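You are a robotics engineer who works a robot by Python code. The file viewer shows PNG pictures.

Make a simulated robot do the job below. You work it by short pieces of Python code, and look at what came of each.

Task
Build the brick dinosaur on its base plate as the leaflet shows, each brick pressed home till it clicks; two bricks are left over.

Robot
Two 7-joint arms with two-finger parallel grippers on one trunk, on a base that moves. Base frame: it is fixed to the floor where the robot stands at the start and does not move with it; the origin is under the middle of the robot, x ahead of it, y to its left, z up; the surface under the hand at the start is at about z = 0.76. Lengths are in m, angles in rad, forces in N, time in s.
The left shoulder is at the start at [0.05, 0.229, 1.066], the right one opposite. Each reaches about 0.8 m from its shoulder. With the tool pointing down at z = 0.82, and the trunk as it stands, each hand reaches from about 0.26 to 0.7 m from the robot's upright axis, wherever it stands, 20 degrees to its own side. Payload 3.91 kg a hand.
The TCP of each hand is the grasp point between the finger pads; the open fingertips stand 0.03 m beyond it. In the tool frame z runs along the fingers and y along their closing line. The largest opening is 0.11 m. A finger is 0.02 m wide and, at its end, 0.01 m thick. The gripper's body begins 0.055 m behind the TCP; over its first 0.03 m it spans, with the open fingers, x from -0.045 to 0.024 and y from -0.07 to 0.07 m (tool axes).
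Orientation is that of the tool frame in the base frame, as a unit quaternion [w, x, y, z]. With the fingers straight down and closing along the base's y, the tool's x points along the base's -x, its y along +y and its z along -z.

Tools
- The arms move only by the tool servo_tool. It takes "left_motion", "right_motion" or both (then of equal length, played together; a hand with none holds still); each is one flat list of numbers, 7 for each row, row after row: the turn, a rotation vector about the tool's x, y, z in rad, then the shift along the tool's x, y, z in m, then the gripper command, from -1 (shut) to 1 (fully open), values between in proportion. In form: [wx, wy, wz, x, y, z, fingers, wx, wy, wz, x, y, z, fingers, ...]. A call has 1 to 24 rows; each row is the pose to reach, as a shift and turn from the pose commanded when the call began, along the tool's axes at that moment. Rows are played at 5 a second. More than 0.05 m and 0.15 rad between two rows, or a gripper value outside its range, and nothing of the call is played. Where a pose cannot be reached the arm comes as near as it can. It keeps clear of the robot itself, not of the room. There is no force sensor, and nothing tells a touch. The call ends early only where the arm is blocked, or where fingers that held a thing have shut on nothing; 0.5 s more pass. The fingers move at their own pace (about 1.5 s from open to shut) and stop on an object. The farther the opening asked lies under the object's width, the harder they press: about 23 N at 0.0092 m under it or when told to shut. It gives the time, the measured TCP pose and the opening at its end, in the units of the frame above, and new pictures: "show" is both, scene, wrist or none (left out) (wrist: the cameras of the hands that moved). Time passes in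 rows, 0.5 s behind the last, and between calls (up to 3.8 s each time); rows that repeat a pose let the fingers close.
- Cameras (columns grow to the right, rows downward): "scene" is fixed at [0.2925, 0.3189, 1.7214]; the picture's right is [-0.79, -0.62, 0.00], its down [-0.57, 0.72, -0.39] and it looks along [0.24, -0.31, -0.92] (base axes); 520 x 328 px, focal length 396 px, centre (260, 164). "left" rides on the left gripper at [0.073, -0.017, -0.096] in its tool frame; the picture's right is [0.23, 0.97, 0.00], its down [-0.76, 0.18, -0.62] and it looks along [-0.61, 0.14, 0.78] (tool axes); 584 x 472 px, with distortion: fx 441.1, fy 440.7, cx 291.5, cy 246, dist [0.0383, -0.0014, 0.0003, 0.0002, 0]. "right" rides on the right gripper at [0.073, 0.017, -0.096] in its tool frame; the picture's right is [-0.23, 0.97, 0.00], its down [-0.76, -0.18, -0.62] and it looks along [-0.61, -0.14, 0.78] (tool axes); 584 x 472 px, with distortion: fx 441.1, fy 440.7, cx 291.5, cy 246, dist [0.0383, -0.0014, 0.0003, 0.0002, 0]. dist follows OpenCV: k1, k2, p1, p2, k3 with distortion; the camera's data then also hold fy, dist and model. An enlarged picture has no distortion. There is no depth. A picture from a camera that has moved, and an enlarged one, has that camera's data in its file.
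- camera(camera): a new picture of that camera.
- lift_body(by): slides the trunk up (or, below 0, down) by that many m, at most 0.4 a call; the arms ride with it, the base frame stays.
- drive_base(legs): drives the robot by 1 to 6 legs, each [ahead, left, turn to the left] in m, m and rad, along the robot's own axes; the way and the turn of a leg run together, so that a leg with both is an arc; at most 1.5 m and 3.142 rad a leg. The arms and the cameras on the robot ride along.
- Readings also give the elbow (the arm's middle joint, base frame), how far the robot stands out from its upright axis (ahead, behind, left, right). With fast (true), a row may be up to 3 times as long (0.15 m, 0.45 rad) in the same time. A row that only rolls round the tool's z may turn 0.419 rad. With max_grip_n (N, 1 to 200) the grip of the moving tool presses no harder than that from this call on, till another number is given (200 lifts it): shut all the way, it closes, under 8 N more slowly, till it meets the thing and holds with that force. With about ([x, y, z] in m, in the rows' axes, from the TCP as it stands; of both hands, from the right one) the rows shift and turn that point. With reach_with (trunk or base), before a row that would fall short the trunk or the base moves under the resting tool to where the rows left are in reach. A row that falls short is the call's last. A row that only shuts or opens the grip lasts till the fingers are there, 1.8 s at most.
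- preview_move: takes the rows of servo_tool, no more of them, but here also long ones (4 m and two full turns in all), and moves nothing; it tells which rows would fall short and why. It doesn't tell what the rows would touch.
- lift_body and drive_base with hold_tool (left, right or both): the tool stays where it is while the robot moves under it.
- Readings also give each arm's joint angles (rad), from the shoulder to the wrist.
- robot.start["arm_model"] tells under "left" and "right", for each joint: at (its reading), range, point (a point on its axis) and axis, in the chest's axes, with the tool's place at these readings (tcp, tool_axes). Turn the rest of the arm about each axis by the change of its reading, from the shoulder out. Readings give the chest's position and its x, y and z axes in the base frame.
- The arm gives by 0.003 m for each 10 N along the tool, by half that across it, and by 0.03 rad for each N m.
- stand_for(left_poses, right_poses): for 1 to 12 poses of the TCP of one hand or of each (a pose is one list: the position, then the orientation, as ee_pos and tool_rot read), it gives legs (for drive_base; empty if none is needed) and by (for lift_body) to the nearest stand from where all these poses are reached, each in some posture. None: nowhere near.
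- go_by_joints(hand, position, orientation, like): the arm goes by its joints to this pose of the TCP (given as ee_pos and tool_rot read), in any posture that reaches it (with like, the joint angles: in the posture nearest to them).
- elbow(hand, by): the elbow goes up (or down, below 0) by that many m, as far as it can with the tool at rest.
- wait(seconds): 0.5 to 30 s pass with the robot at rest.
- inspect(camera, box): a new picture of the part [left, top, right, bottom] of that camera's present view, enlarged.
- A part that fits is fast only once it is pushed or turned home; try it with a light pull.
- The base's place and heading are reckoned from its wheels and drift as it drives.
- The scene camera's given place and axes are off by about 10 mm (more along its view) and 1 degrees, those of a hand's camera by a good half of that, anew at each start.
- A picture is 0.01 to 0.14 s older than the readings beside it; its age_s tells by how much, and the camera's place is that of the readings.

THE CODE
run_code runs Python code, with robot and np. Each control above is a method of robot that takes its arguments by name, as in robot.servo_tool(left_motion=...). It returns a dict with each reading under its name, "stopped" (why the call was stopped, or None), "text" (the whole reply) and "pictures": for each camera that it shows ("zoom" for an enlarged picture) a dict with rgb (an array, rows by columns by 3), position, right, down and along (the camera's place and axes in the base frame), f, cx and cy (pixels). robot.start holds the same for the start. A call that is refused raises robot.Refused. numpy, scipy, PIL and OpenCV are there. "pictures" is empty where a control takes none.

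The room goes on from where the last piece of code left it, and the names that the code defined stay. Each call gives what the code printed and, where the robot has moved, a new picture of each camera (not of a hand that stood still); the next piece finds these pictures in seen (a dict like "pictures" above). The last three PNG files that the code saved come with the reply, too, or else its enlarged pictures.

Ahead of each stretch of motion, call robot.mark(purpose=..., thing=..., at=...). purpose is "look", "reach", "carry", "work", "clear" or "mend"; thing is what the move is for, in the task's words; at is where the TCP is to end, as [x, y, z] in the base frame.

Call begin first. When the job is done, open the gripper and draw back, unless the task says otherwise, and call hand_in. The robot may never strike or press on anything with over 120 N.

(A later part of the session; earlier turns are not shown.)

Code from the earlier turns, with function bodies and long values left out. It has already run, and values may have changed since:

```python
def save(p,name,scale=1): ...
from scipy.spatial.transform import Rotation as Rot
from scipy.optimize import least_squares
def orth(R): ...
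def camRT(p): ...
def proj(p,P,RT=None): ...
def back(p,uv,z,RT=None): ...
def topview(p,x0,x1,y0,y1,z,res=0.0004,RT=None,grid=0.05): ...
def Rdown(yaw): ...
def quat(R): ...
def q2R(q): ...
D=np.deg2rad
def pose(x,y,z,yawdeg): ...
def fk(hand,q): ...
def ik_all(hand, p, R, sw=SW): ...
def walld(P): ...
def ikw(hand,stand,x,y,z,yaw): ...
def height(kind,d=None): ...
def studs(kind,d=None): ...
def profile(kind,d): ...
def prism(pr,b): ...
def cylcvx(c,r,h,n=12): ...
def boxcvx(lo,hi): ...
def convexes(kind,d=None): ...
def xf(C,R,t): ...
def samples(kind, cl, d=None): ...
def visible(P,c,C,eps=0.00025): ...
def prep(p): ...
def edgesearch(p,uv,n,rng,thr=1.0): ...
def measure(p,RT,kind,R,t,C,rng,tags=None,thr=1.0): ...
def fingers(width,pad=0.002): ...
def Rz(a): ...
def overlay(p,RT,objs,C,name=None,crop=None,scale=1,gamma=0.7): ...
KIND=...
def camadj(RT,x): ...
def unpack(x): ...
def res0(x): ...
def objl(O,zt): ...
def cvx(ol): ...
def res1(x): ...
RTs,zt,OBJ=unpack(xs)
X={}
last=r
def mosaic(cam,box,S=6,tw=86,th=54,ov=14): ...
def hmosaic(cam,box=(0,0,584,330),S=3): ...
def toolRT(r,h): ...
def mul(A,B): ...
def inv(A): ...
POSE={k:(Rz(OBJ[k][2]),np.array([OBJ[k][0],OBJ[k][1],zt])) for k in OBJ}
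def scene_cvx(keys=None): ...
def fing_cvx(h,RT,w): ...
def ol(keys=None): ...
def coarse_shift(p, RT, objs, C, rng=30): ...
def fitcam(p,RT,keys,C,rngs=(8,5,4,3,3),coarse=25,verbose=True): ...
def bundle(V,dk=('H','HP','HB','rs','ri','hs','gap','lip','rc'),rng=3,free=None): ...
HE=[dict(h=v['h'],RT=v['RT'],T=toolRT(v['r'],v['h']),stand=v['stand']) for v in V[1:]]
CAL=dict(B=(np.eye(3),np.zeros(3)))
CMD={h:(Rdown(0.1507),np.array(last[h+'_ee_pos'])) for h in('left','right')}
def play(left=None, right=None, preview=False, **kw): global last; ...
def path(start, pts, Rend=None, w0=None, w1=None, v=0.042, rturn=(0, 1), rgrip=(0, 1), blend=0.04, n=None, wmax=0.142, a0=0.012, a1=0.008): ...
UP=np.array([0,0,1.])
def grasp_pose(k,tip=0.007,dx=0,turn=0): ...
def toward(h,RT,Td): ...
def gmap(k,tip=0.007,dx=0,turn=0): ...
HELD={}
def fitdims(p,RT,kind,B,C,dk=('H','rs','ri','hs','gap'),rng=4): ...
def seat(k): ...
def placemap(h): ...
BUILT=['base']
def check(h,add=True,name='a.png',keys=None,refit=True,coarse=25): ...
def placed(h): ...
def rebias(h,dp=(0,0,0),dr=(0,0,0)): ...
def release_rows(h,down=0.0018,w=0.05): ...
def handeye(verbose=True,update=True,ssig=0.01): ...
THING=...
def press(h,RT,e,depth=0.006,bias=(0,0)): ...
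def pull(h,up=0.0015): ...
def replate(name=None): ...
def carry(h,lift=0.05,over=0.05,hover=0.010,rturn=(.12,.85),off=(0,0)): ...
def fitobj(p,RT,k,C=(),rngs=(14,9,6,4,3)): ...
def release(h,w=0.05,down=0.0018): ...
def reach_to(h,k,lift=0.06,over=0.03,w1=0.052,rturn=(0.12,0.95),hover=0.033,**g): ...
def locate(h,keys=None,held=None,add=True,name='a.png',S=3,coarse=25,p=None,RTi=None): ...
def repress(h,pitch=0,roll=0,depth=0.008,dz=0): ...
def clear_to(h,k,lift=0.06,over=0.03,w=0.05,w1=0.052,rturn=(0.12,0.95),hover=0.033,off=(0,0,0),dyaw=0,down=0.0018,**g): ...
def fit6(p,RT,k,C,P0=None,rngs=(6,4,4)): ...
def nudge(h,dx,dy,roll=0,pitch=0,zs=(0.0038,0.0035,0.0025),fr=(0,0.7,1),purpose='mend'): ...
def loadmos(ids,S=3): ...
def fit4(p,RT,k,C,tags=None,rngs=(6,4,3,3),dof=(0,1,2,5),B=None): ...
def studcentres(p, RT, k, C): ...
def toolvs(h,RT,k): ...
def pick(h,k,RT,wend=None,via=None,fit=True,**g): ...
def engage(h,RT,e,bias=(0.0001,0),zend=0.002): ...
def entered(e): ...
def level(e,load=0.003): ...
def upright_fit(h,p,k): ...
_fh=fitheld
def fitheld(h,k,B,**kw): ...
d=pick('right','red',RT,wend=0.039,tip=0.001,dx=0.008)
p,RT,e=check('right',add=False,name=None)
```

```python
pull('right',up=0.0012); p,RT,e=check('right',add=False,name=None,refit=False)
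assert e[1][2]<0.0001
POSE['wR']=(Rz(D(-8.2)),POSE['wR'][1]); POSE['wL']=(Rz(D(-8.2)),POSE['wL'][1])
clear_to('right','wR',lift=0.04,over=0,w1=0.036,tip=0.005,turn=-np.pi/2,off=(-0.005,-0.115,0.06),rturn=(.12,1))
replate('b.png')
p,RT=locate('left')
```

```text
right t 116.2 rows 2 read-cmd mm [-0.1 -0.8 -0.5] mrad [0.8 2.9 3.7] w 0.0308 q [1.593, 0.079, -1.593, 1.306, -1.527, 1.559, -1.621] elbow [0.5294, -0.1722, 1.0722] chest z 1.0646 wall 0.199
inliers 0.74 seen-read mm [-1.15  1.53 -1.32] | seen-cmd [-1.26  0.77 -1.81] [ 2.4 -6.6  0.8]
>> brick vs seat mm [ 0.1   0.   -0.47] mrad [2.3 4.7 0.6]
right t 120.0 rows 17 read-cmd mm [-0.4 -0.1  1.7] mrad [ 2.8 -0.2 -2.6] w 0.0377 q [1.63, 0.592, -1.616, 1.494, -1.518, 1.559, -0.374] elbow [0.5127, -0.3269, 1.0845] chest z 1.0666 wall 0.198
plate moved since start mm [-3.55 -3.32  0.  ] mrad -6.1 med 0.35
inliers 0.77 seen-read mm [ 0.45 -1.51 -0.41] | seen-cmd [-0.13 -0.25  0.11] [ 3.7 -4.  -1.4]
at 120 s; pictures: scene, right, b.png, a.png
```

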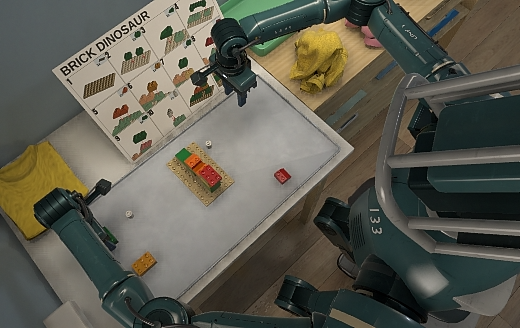

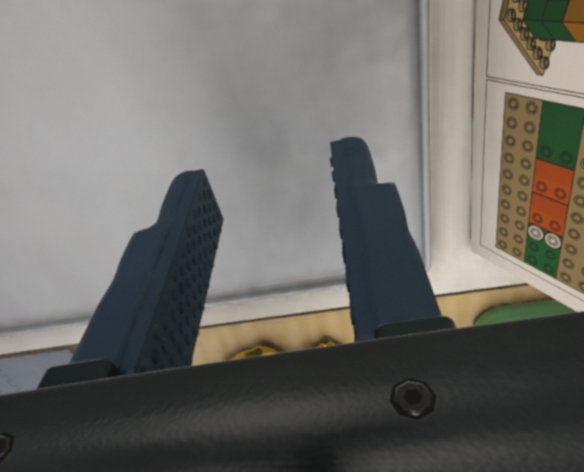

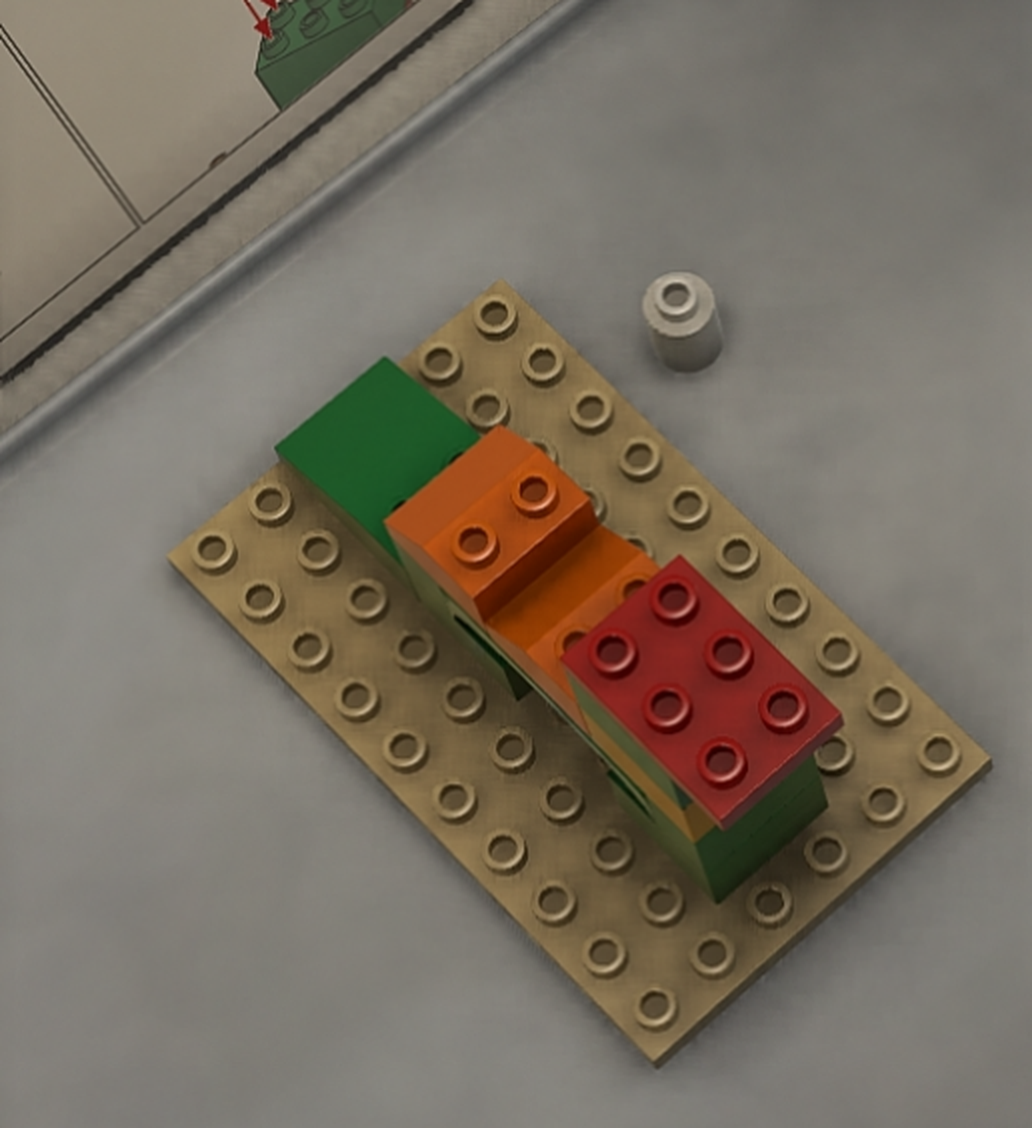

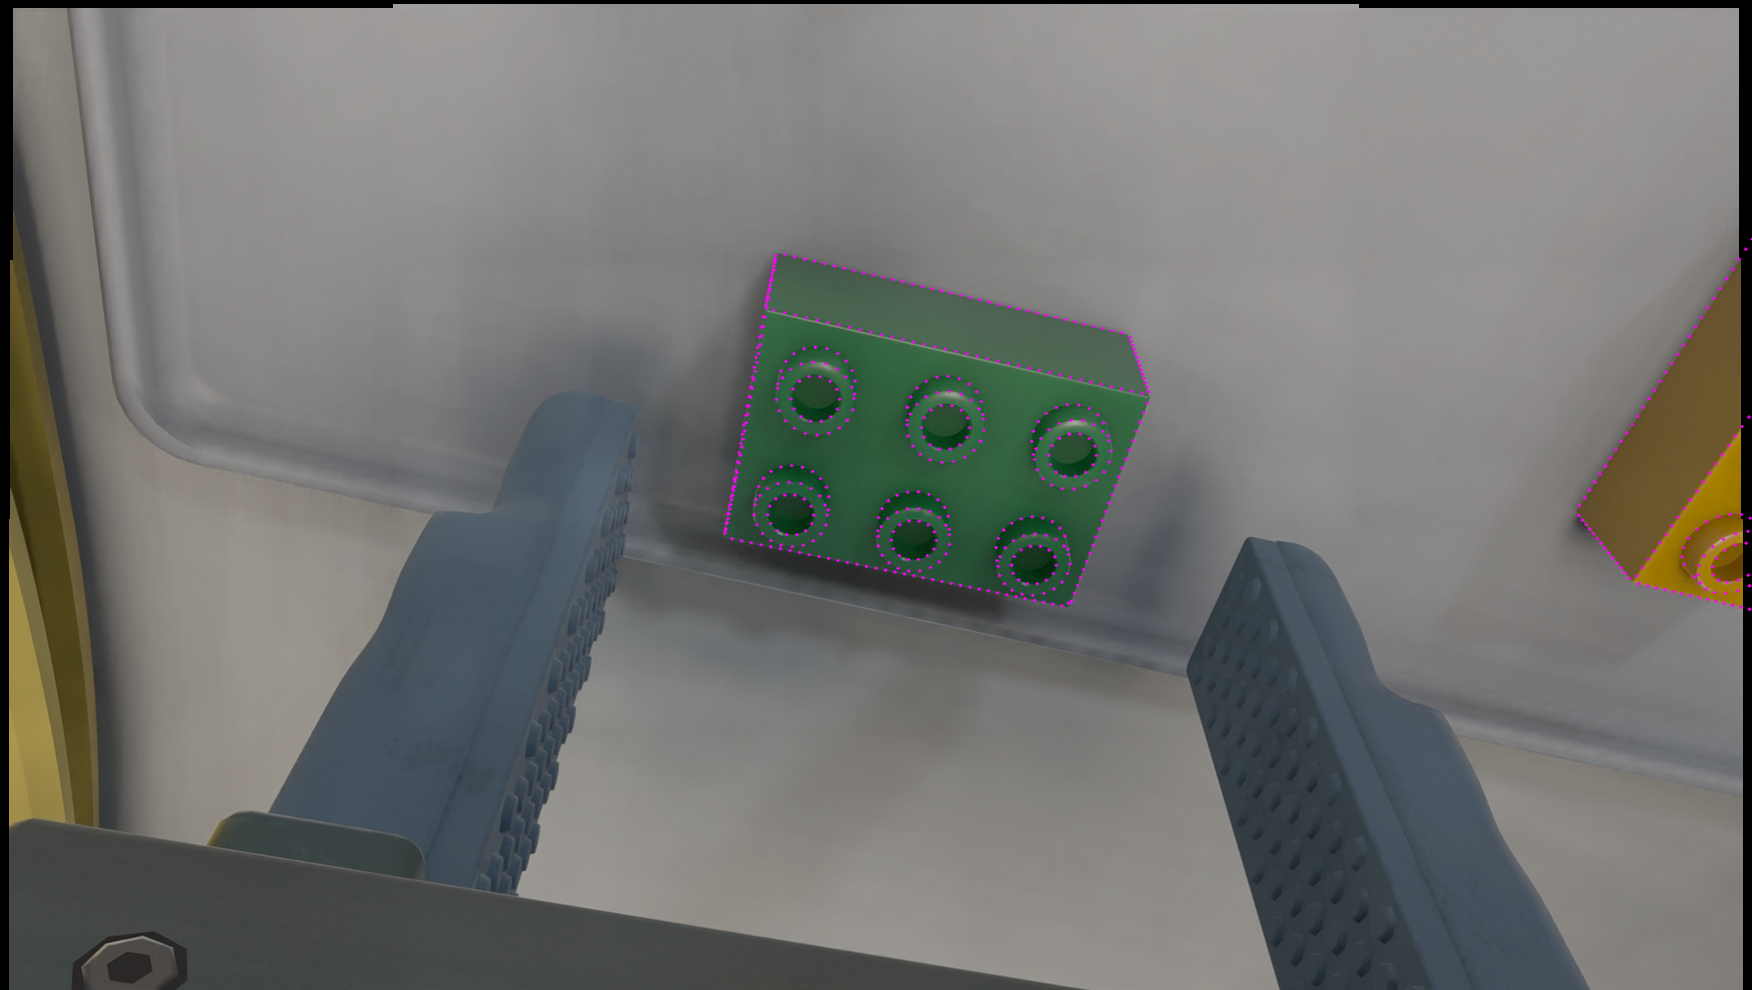

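```python
d=pick('left','head',RT,tip=0.005,turn=np.pi/2)
assert d<0.003 and last['left_width']>0.044
carry('left',0.09,0.042)
p,RT,e=check('left')
```

```text
left t 122.0 rows 5 read-cmd mm [-1.2  0.9  0.3] mrad [ 4.1  1.6 -1.3] w 0.0469 q [1.428, 0.44, -1.553, 0.707, -1.62, 1.45, -1.6] elbow [0.4173, 0.3939, 1.0262] chest z 1.0666 wall 0.207
held head n 420 / 420 med 0.48 pos [-0.6   0.01 35.04] drot mrad [ 7.3 -7.1  1.6]
left t 125.2 rows 14 read-cmd mm [-0.4  0.2 -0.1] mrad [2.5 1.9 3. ] w 0.0469 q [1.59, 0.36, -1.529, 1.574, -1.541, 1.623, -0.646] elbow [0.4313, 0.3727, 1.0726] chest z 1.0662 wall 0.225
held head n 420 / 420 med 0.33 pos [-0.46 -0.04 35.05] drot mrad [2.7 3.4 0.3]
inliers 0.77 seen-read mm [-0.25 -1.94  0.03] | seen-cmd [-0.67 -1.72 -0.1 ] [ 7.8 -1.6  2. ]
>> brick vs seat mm [-0.35 -1.66  9.9 ] mrad [ 4.5 -3.1  1.8]
at 125 s; pictures: scene, left, b.png, a.png
```

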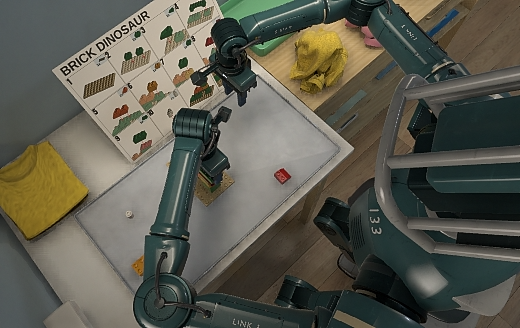

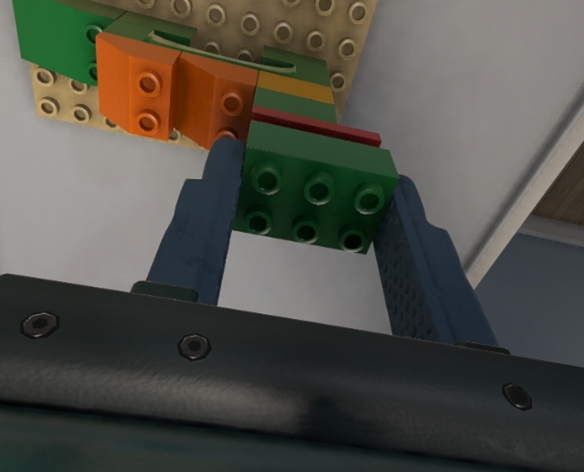

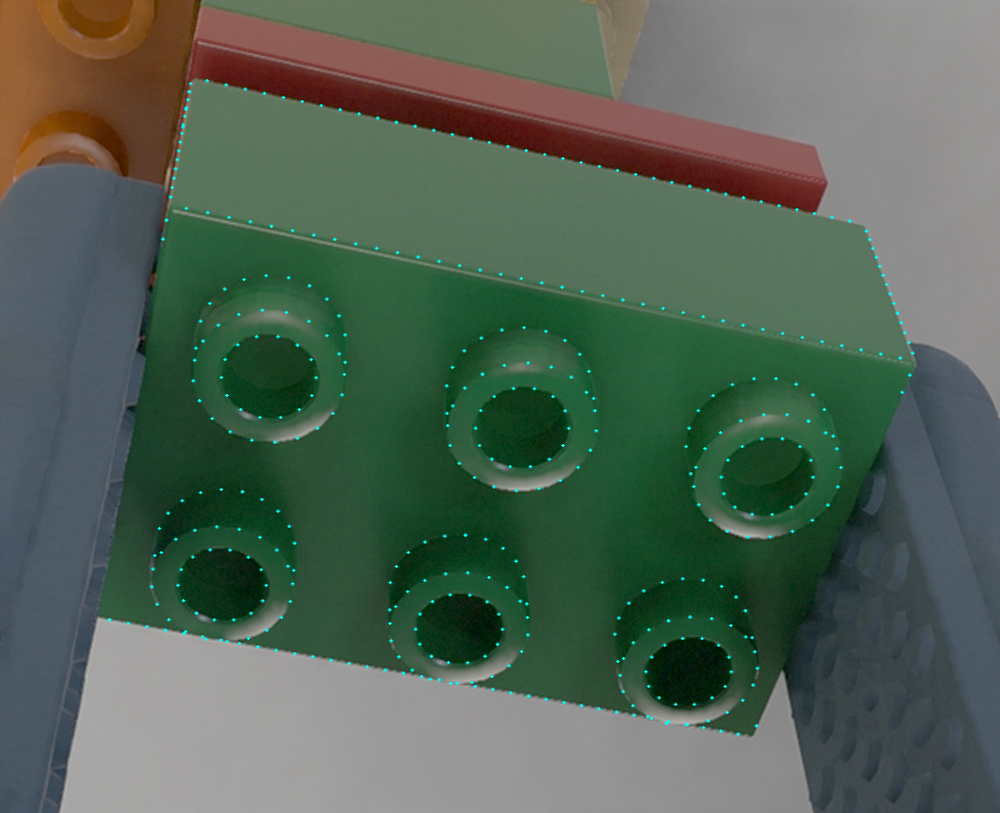

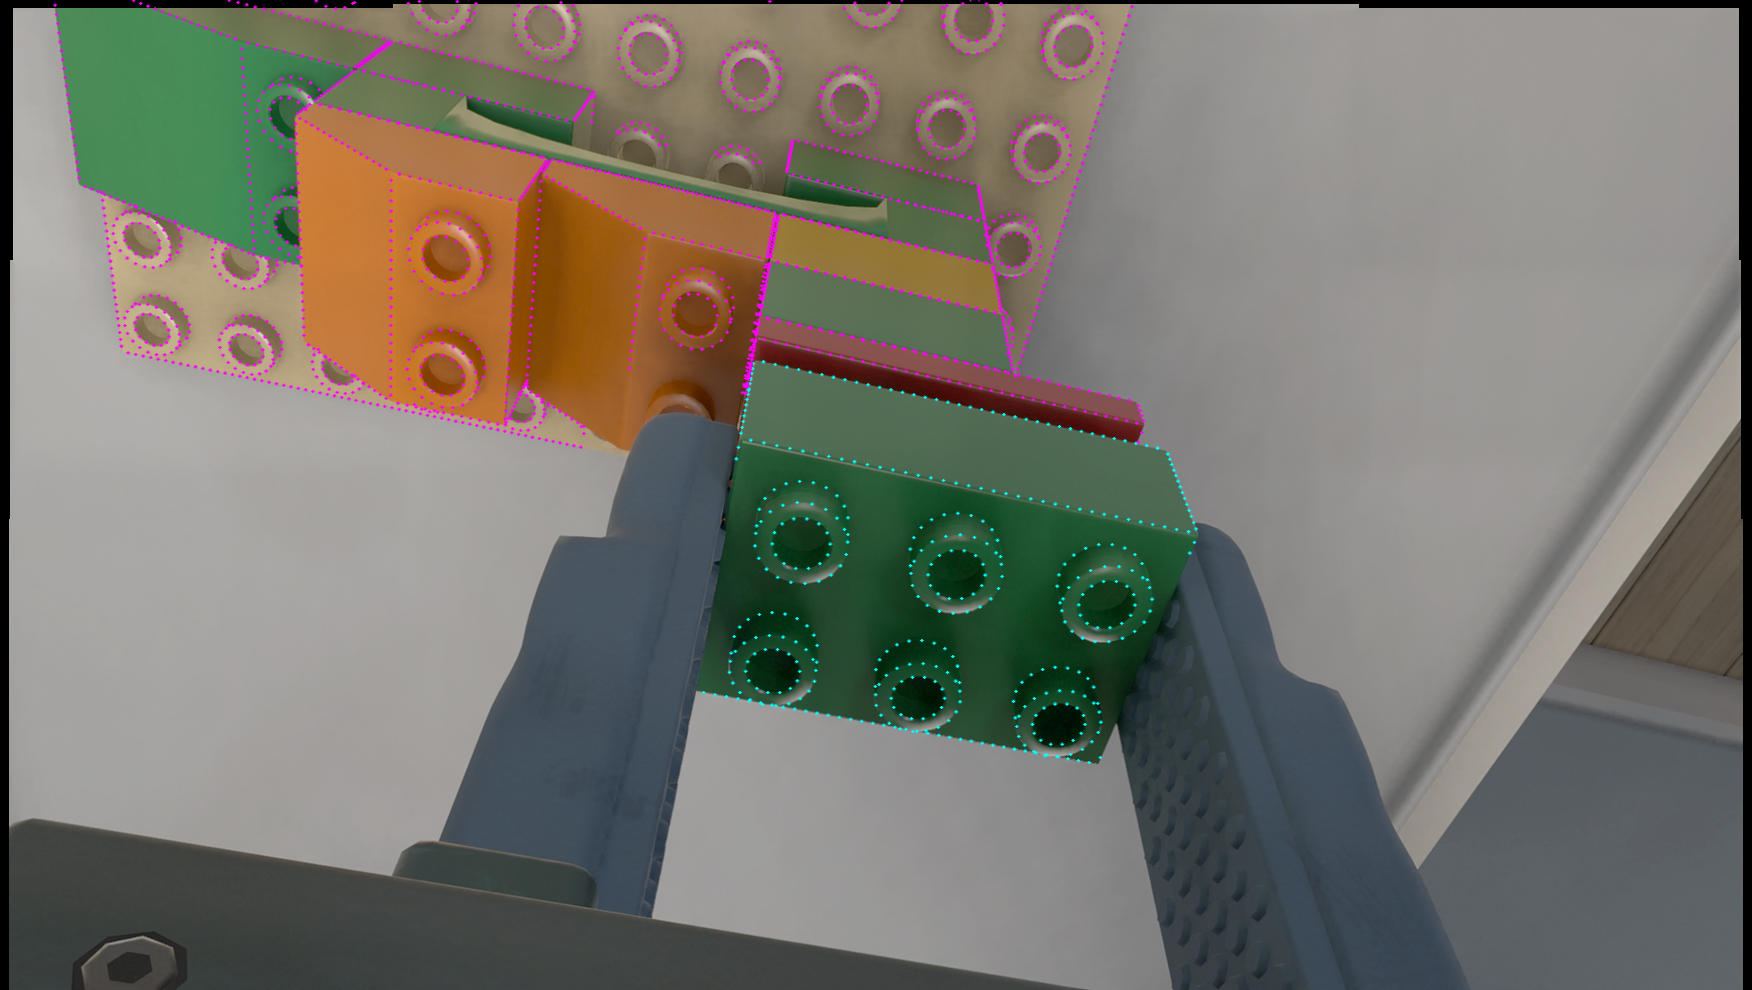

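```python
engage('left',RT,e,bias=(-0.0001,0.0001))
p,RT,e=check('left',add=False,name=None,refit=False)
assert e[1][2]<0.0038 and abs(e[1][:2]).max()<0.0005
repress('left',depth=0.012,**level(e,0.003))
p,RT,e=check('left',add=False,name=None)
```

```text
left t 126.1 rows 3 read-cmd mm [-0.2 -0.8  1.4] mrad [ 4.3 -2.8  4.8] w 0.0469 q [1.58, 0.365, -1.536, 1.574, -1.552, 1.611, -0.651] elbow [0.4325, 0.3749, 1.0704] chest z 1.0662 wall 0.223
inliers 0.78 seen-read mm [-0.41 -1.02 -0.16] | seen-cmd [-0.58 -1.79  1.23] [ 8.9 -4.5  1. ]
>> brick vs seat mm [0.09 0.02 3.31] mrad [ 3.8 -4.3 -1. ]
left t 127.5 rows 5 read-cmd mm [-2.4 -0.5 12.5] mrad [ 1.8 -4.1  3.3] w 0.0469 q [1.569, 0.363, -1.536, 1.569, -1.557, 1.604, -0.658] elbow [0.4314, 0.375, 1.0658] chest z 1.0662 wall 0.223
held head n 420 / 420 med 0.37 pos [-0.56 -0.   35.09] drot mrad [-1.  -3.  -0.2]
inliers 0.78 seen-read mm [ 1.67 -1.15 -0.88] | seen-cmd [-0.7  -1.67 11.61] [ 5.3 -8.3  0.7]
>> brick vs seat mm [ 0.07  0.11 -0.35] mrad [ 1.4 -2.  -1.1]
at 128 s; pictures: scene, left, b.png
```

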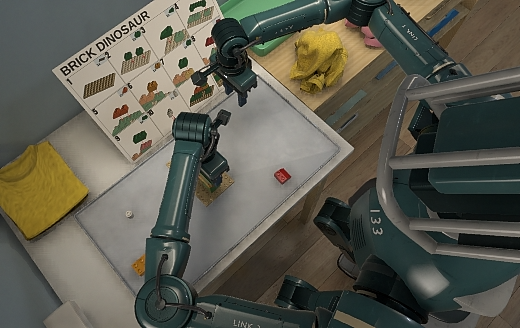

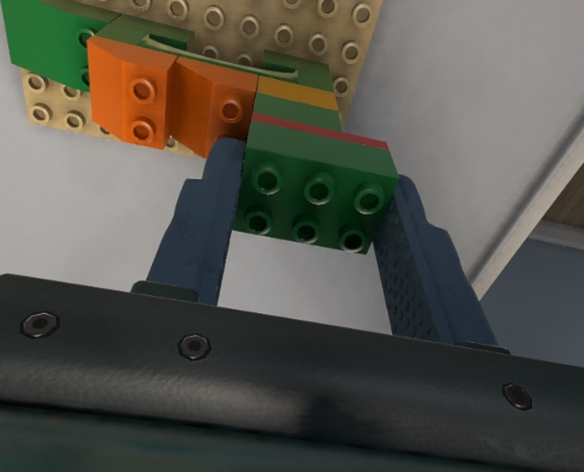

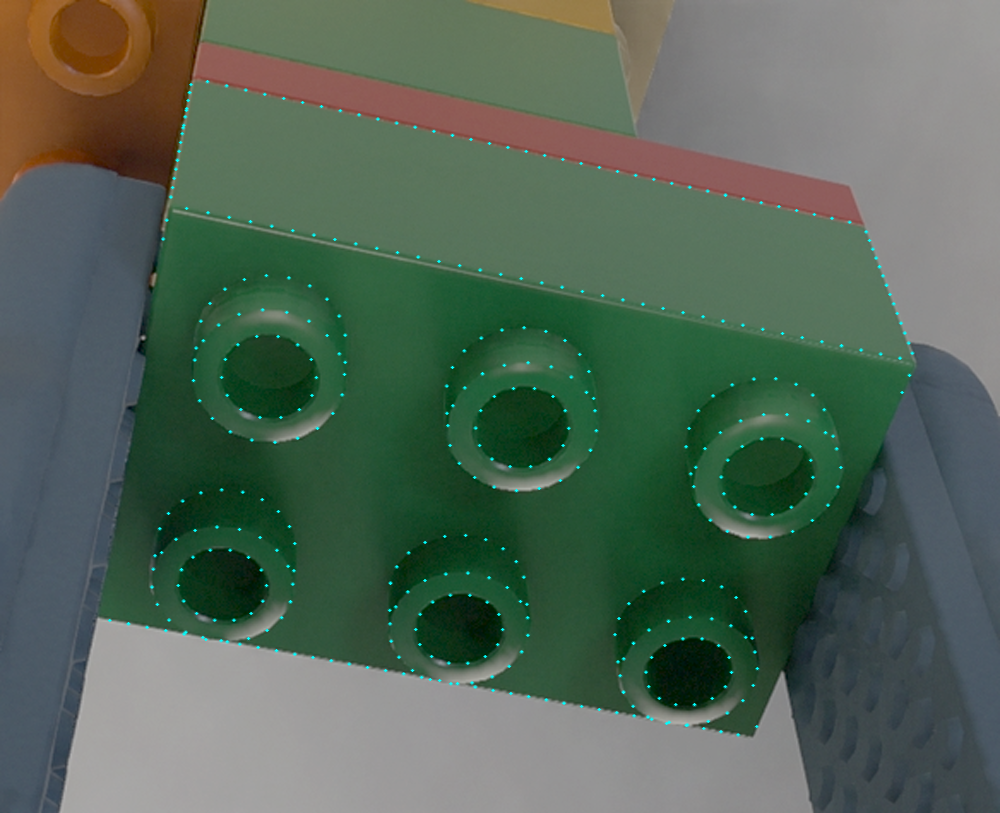

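```python
pull('left',up=0.0013); p,RT,e=check('left',add=False,name=None,refit=False)
C=scene_cvx(BUILT)+fing_cvx('left',RT,.047)+xf(convexes('b32'),*seat('head'))
for k in('oL','oR'): studcentres(p,RT,k,C)
for k in('tail','oL','oR'): fit4(p,RT,k,C,dof=(2,))
z=hmosaic('left',(0,0,400,165),S=5); z['rgb']=(255*(z['rgb']/255.)**.7).astype(np.uint8)[::-1,::-1]; save(z,'a.png')
```

```text
left t 128.2 rows 2 read-cmd mm [-1.3  0.4  0.9] mrad [0.9 3.  3.3] w 0.0469 q [1.573, 0.365, -1.534, 1.569, -1.548, 1.611, -0.658] elbow [0.4338, 0.3768, 1.0711] chest z 1.0656 wall 0.221
inliers 0.79 seen-read mm [ 0.59 -2.09 -2.52] | seen-cmd [-0.68 -1.71 -1.63] [ 5.9 -7.7  0.5]
>> brick vs seat mm [ 0.07  0.1  -0.29] mrad [ 2.  -1.3 -1.3]
oL 
 [[-8.   -8.   -0.1  -0.12 -0.03  0.06  0.25  0.42]
 [-8.    8.   -0.08 -0.11  0.    0.05  0.25  0.52]]
oR 
 [[-8.   -8.   -0.01 -0.13  0.01  0.09  0.05  0.42]]
tail None n 148 med 0.67 [0.   0.   0.07] [0. 0. 0.]
oL None n 274 med 0.45 [ 0.    0.   -0.08] [0. 0. 0.]
oR None n 194 med 0.74 [0.   0.   0.02] [0. 0. 0.]
at 128 s; pictures: scene, a.png
```

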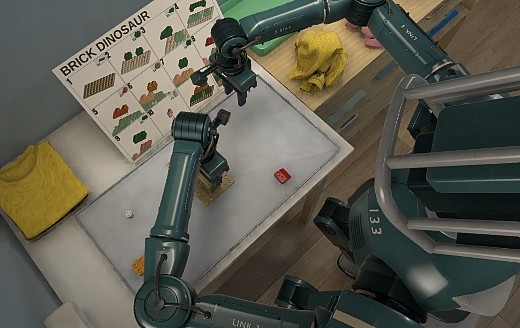

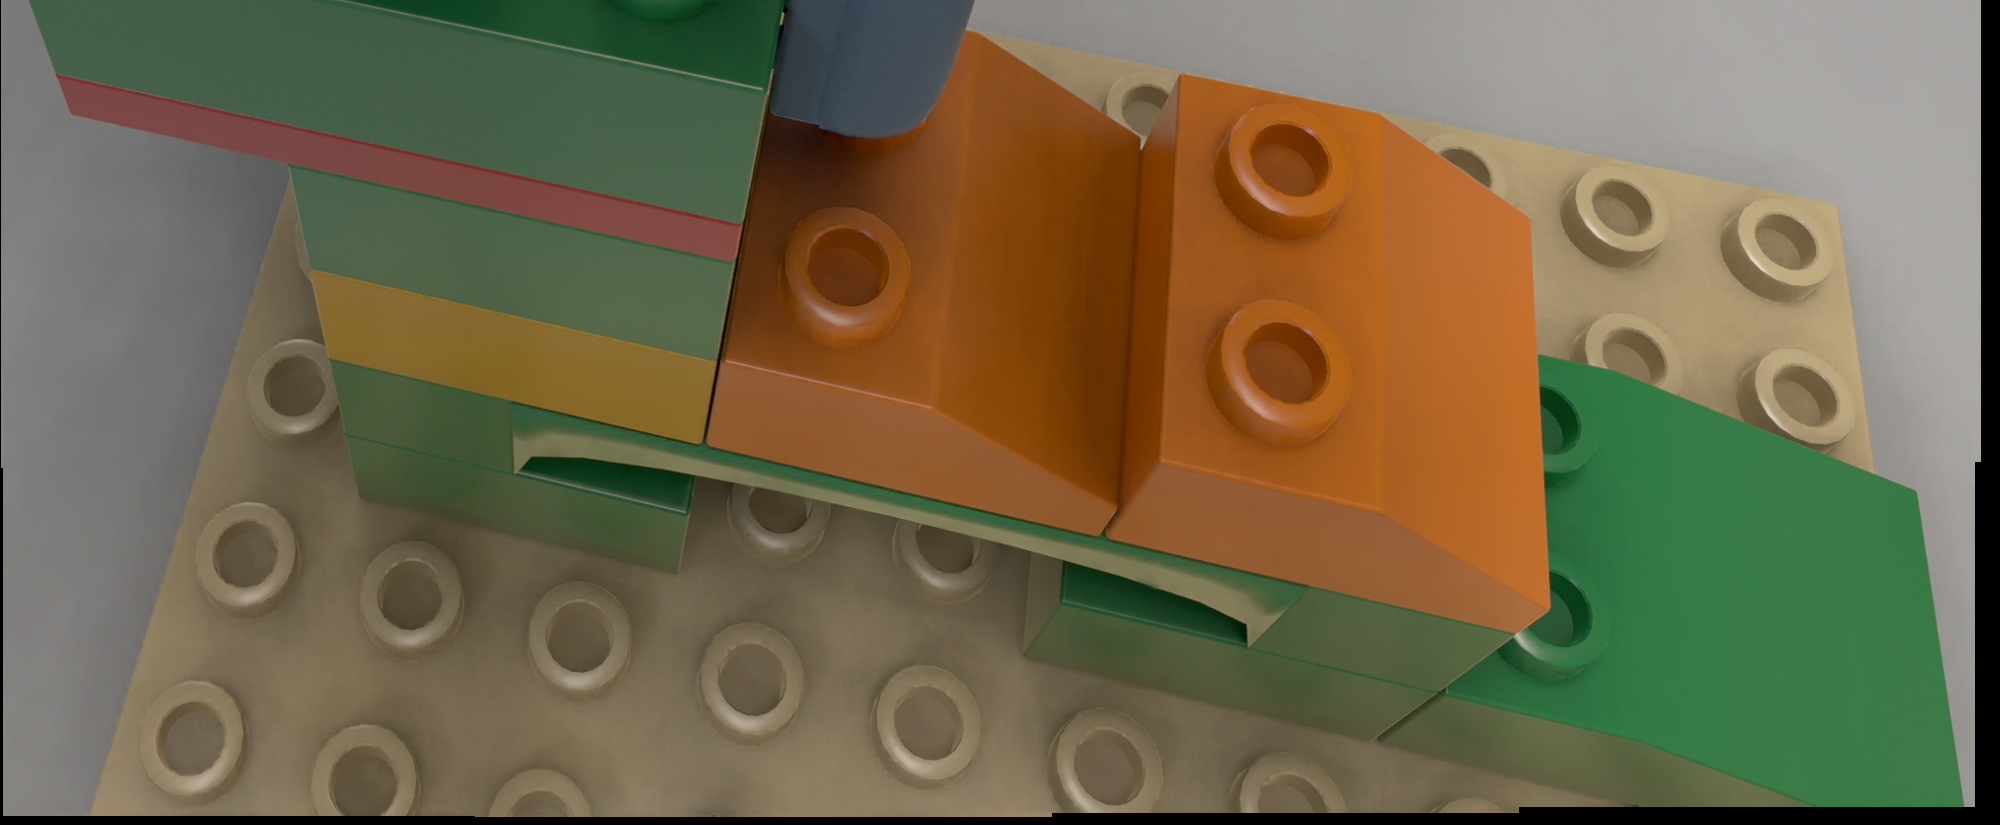

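```python
clear_to('left','wL',lift=0.045,over=0.06,w=0.064,w1=0.038,tip=0.007,turn=np.pi/2,hover=0.03)
replate()
h='right'; k='wR'; g=dict(tip=0.007,turn=-np.pi/2)
rebias('right',(-0.8,0.1,0.2))
G=grasp_pose(k,**g)
robot.mark(purpose='reach',thing=THING[k],at=G[1].tolist())
play(right=path(CMD[h],[G[1]+0.06*UP,G[1]],G[0],0.036,0.036,rturn=(0,.6))+[(G[0],G[1],0.0)])
B=mul(inv(gmap(k,**g)),POSE[k]); PW=POSE.pop(k); HELD[h]=(k,B)
p,RT=locate(h,held=(k,mul(inv(X[h]),B)),add=False)
```

```text
left t 131.6 rows 14 read-cmd mm [0.4 1.3 1.6] mrad [1.7 4.1 3. ] w 0.0378 q [1.482, 0.407, -1.555, 0.904, -1.621, 1.51, -1.365] elbow [0.4272, 0.3857, 1.0387] chest z 1.0659 wall 0.213
plate moved since start mm [-3.99 -2.91  0.  ] mrad -5.4 med 0.35
right t 134.3 rows 10 read-cmd mm [0.6 0.4 1.1] mrad [3.  2.6 3. ] w 0.0146 q [1.475, 0.225, -1.67, 1.173, -1.609, 1.422, -0.325] elbow [0.5323, -0.2171, 1.035] chest z 1.0659 wall 0.212
inliers 0.67 seen-read mm [ 0.6   0.15 -1.23] | seen-cmd [ 1.21  0.51 -0.1 ] [2.3 3.7 0.2]
at 134 s; pictures: scene, right, left, a.png
```

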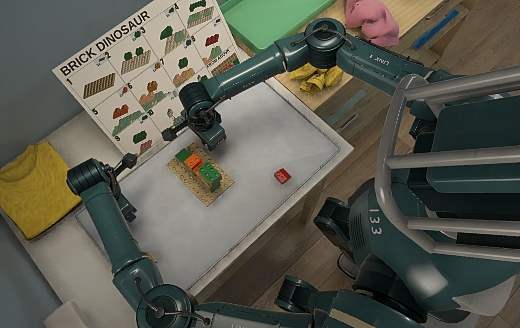

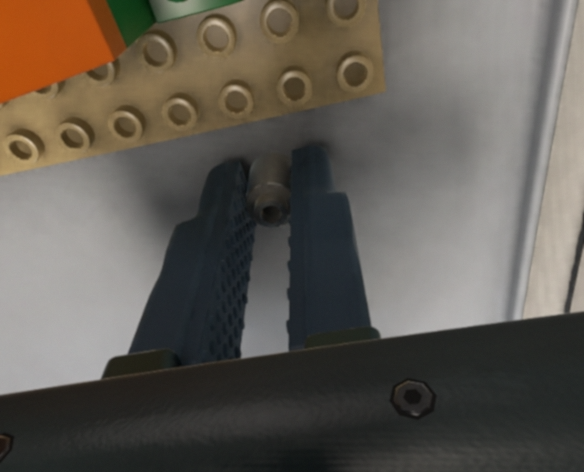

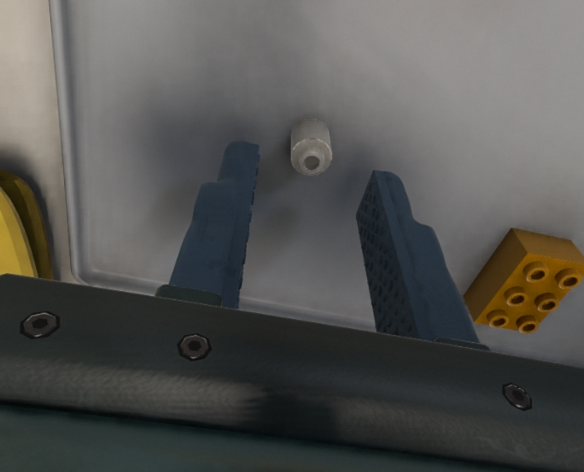

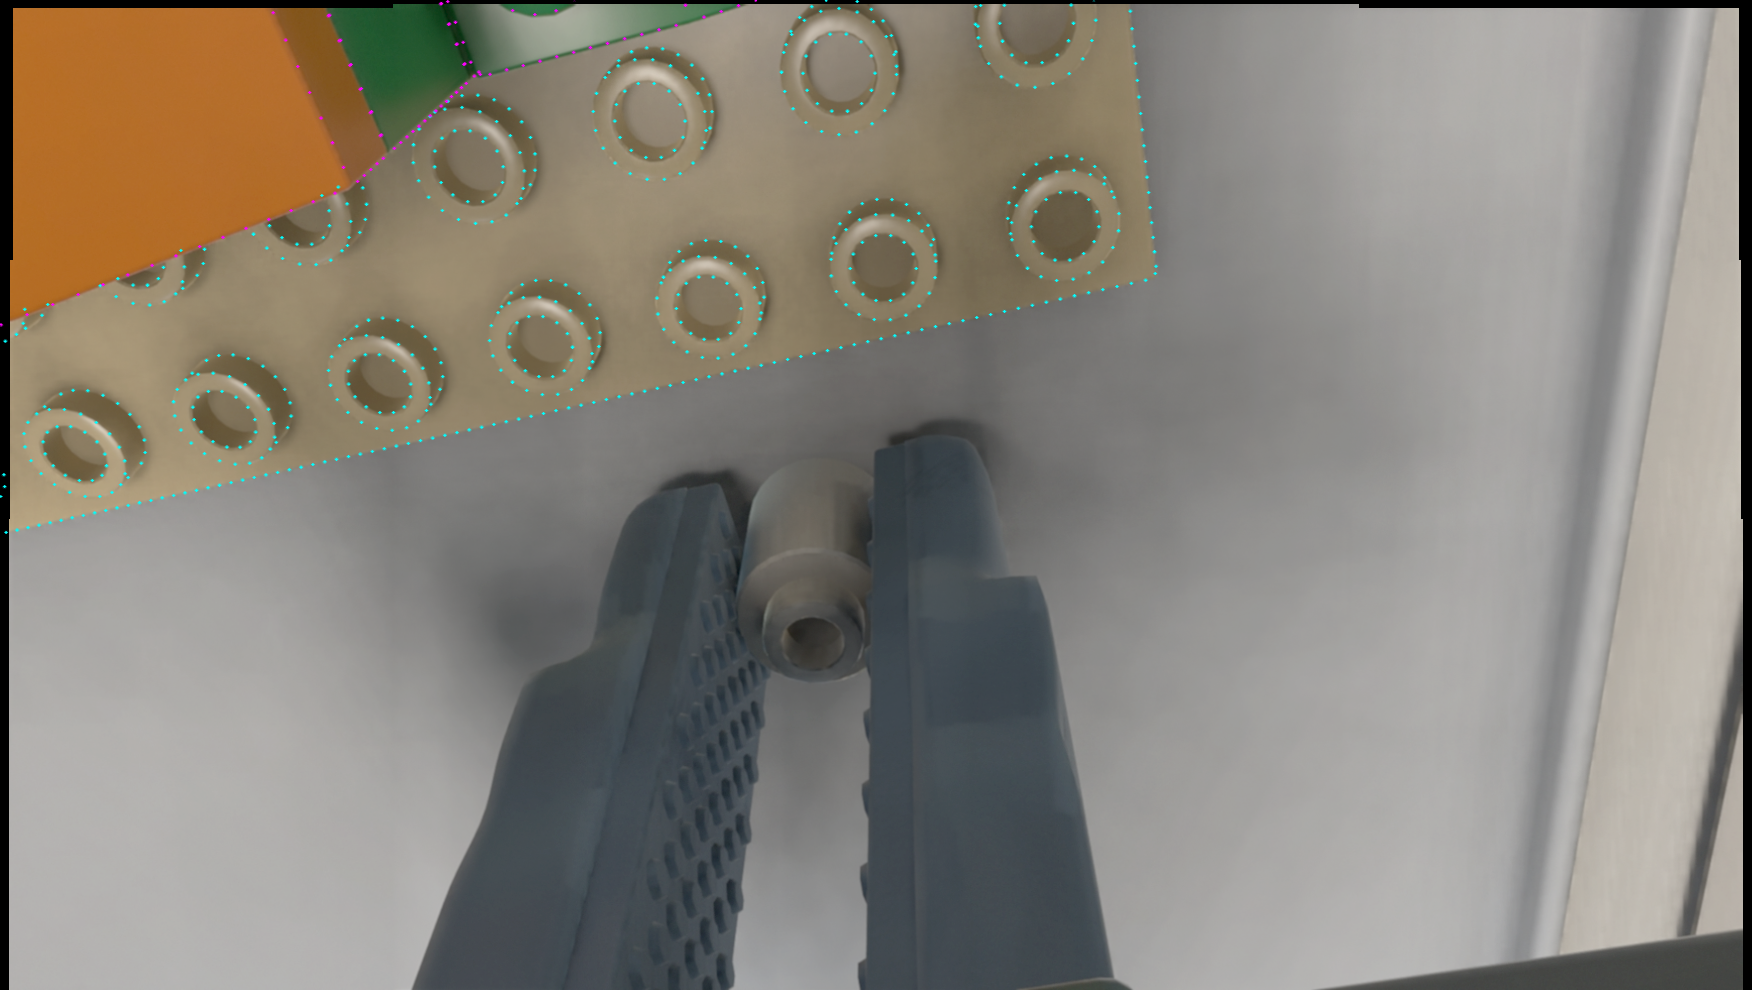

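```python
def fitcyl(h,k,B,name='b.png',sig=0.01,zsig=0.0001,rngs=(22,14,8,6,5),**kw):
    RT=X[h]; w=last[h+'_width']; c=proj(dict(f=441.1,cx=291.5,cy=246.),B[1]+B[0]@[0,0,.012],RT)
    p=robot.inspect(camera=h,box=[int(c[0]-64),int(c[1]-54),int(c[0]+64),int(c[1]+50)])['pictures']['zoom']; B0_=B; x=np.zeros(5)
    ap=lambda x:mul(B0_,(Rot.from_rotvec([x[3],x[4],0]).as_matrix(),x[:3]))
    for rng in rngs:
        C=xf(convexes('cyl'),*B)+fingers(w); m=measure(p,RT,'cyl',*B,C,rng,tags=(0,2,4) if rng>10 else None,thr=0.6)
        s=least_squares(lambda x:np.r_[((proj(p,m['P']@ap(x)[0].T+ap(x)[1],RT)-m['uv'])*m['n']).sum(1)*m['w'],np.tile([x[2]/zsig,x[3]/sig,x[4]/sig],16)*.5],x,loss='cauchy',f_scale=max(1,rng/4),x_scale=[1,1,1,50,50]); x=s.x; B=ap(x)
    print('held',k,'n',len(m['w']),'/',m['nvis'],'med',np.median(abs(s.fun[:-48])).round(2),'pos',(B[1]*1e3).round(2),'d',(x*1e3).round(2))
    if name: overlay(p,RT,[('cyl',*B)],C,name,scale=1.5,gamma=0.6)
    return B
def fitheld(h,k,B,**kw): return fitcyl(h,k,B,**kw) if KIND[k]=='cyl' else _fh(h,k,B,**kw)
B=mul(inv(mul(RT,inv(X[h]))),PW); print(B[1]*1e3); B=(B[0],np.array([B[1][0],-0.0003,B[1][2]]))
fitcyl(h,k,B,name=None,sig=0.1,zsig=0.01)
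HELD[h]=(k,fitcyl(h,k,B))
```

```text
[-0.7437  -0.97202 36.90011]
held wR n 68 / 68 med 0.5 pos [-1.09 -0.49 37.64] d [-0.19 -0.35 -0.74 -3.22  3.7 ]
held wR n 70 / 70 med 0.57 pos [-0.76 -0.34 36.91] d [-0.04 -0.02 -0.01 -6.95  4.44]
at 134 s; pictures: b.png
```

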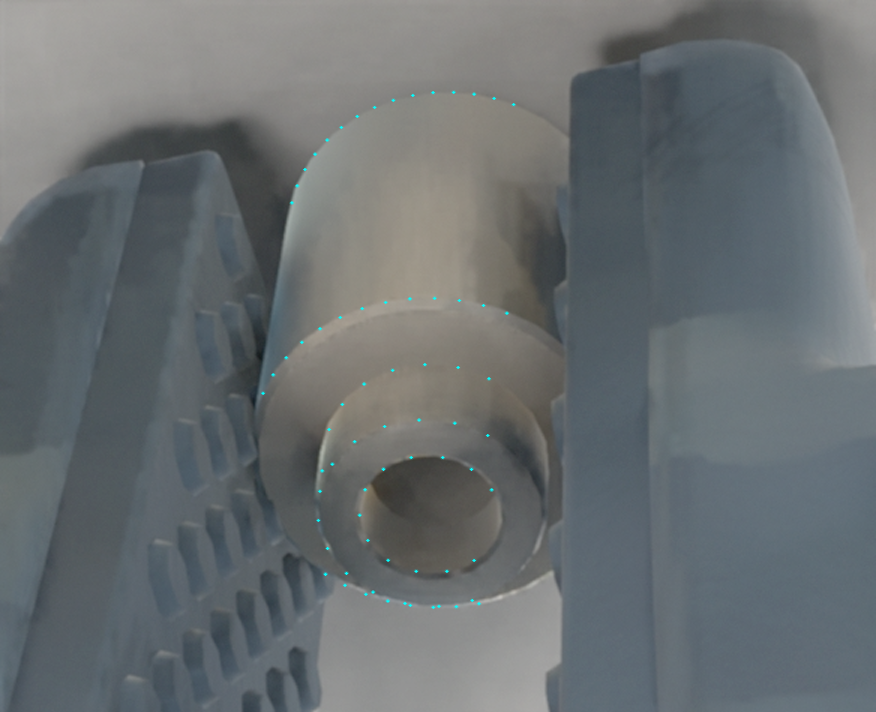

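```python
HELD[h]=(k,fitcyl(h,k,B,sig=0.003,name=None))
def fitheld(h,k,B,**kw):
    if KIND[k]=='cyl': kw.setdefault('sig',0.004); return fitcyl(h,k,B,**kw)
    return _fh(h,k,B,**kw)
carry('right',0.13,0.036)
p,RT,e=check('right')
```

```text
held wR n 70 / 70 med 0.83 pos [-0.67 -0.25 36.92] d [ 0.05  0.08 -0.02 -2.27  0.49]
right t 136.8 rows 10 read-cmd mm [ 1.3 -0.5  0.1] mrad [-1.4 -0.3  3.6] w 0.0145 q [1.677, 0.099, -1.59, 1.309, -1.464, 1.588, -0.07] elbow [0.5294, -0.1787, 1.1011] chest z 1.0666 wall 0.215
held wR n 69 / 69 med 0.51 pos [-0.69 -0.29 36.93] d [-0.04 -0.02 -0.01 -0.78  0.68]
inliers 0.73 seen-read mm [ 0.56  0.45 -0.74] | seen-cmd [ 1.87 -0.02 -0.65] [-2.7 -4.2  1.9]
>> brick vs seat mm [1.99 0.15 9.34] mrad [-2.8 -3.9  1.9]
at 137 s; pictures: scene, right, b.png, a.png
```

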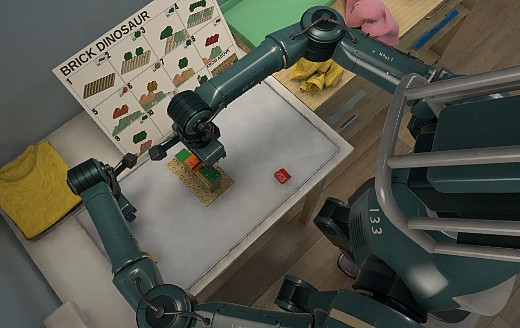

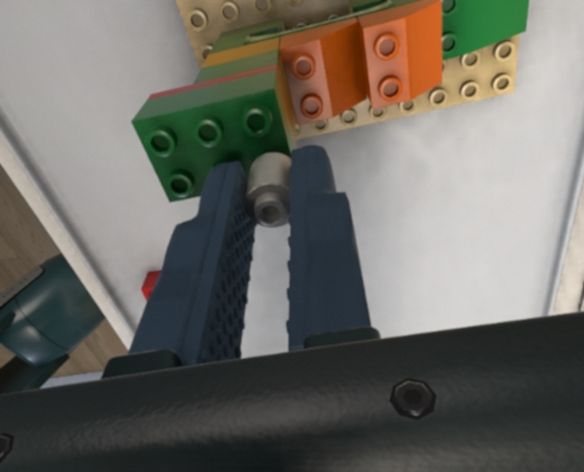

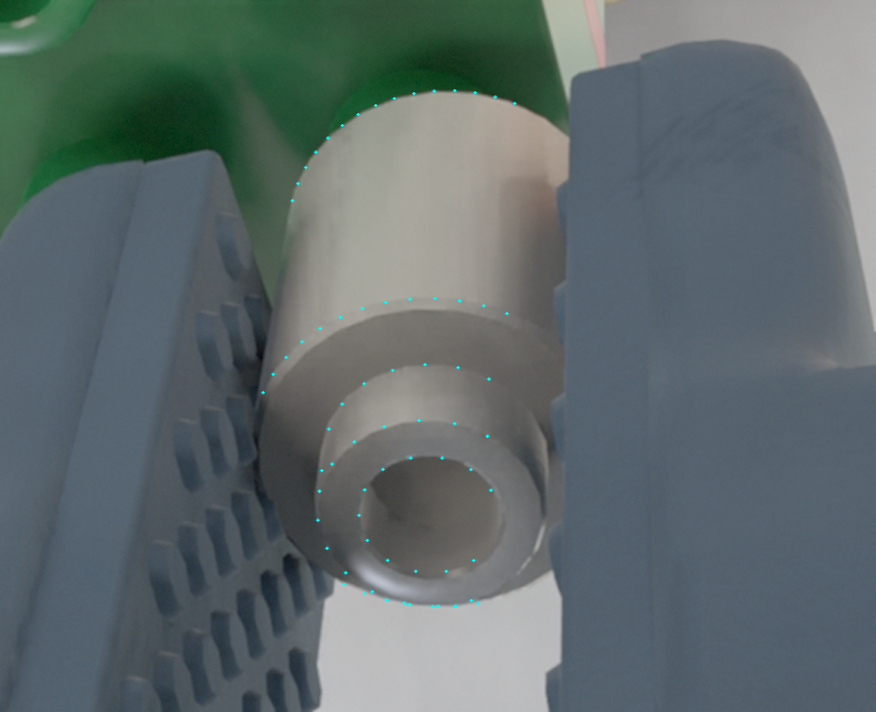

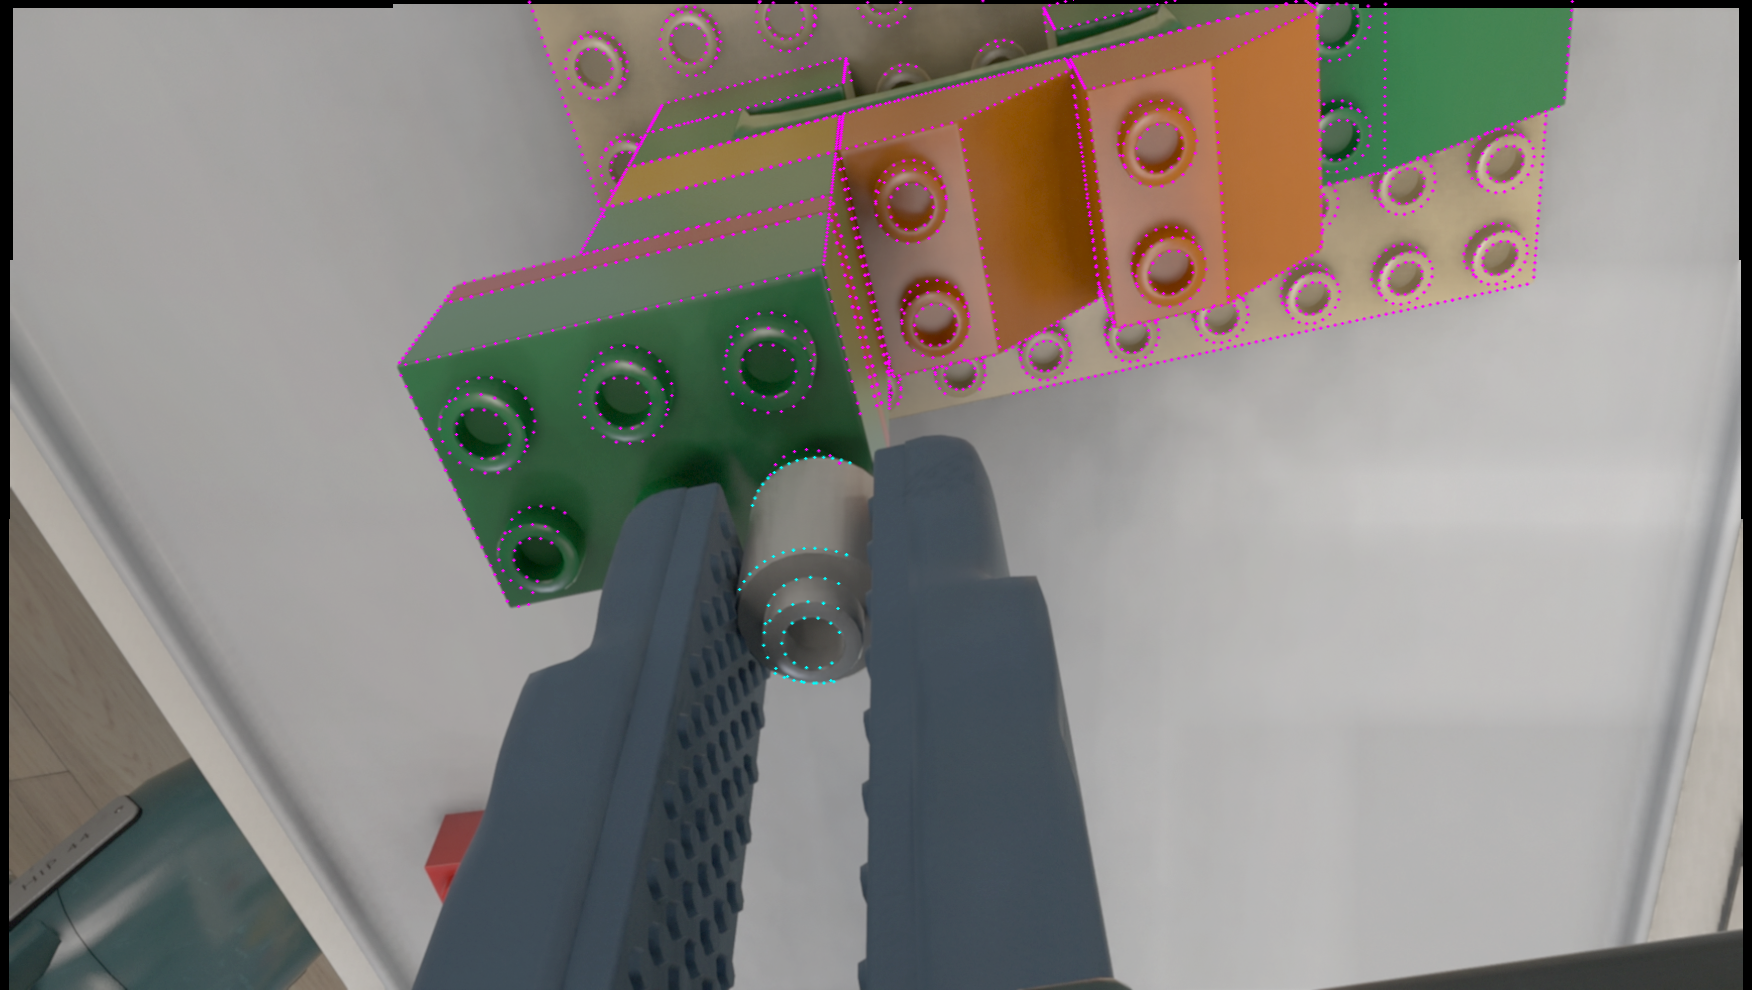

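```python
engage('right',RT,e,bias=(0,0))
p,RT,e=check('right',add=False,name=None,refit=False)
assert e[1][2]<0.0037 and abs(e[1][:2]).max()<0.0005
repress('right',depth=0.009,**level(e,0.003))
p,RT,e=check('right',add=False,name=None)
```

```text
right t 137.7 rows 3 read-cmd mm [ 1.  -0.6  2.4] mrad [-2.  -6.3  5.5] w 0.0145 q [1.67, 0.103, -1.593, 1.323, -1.471, 1.58, -0.059] elbow [0.5285, -0.1769, 1.0955] chest z 1.0667 wall 0.212
inliers 0.70 seen-read mm [ 0.3   1.09 -0.85] | seen-cmd [1.27 0.52 1.58] [-4.3 -7.4  3.2]
>> brick vs seat mm [-0.59  0.43  4.24] mrad [-2.5 -5.3  1.3]
Traceback (most recent call last):
  File "code71", line 4, in <module>
    assert e[1][2]<0.0037 and abs(e[1][:2]).max()<0.0005
           ^^^^^^^^^^^^^^^^^^^^^^^^^^^^^^^^^^^^^^^^^^^^^
AssertionError
at 138 s; pictures: scene, right, 1202_zoom.png, 1203_zoom.png, 1204_zoom.png
```

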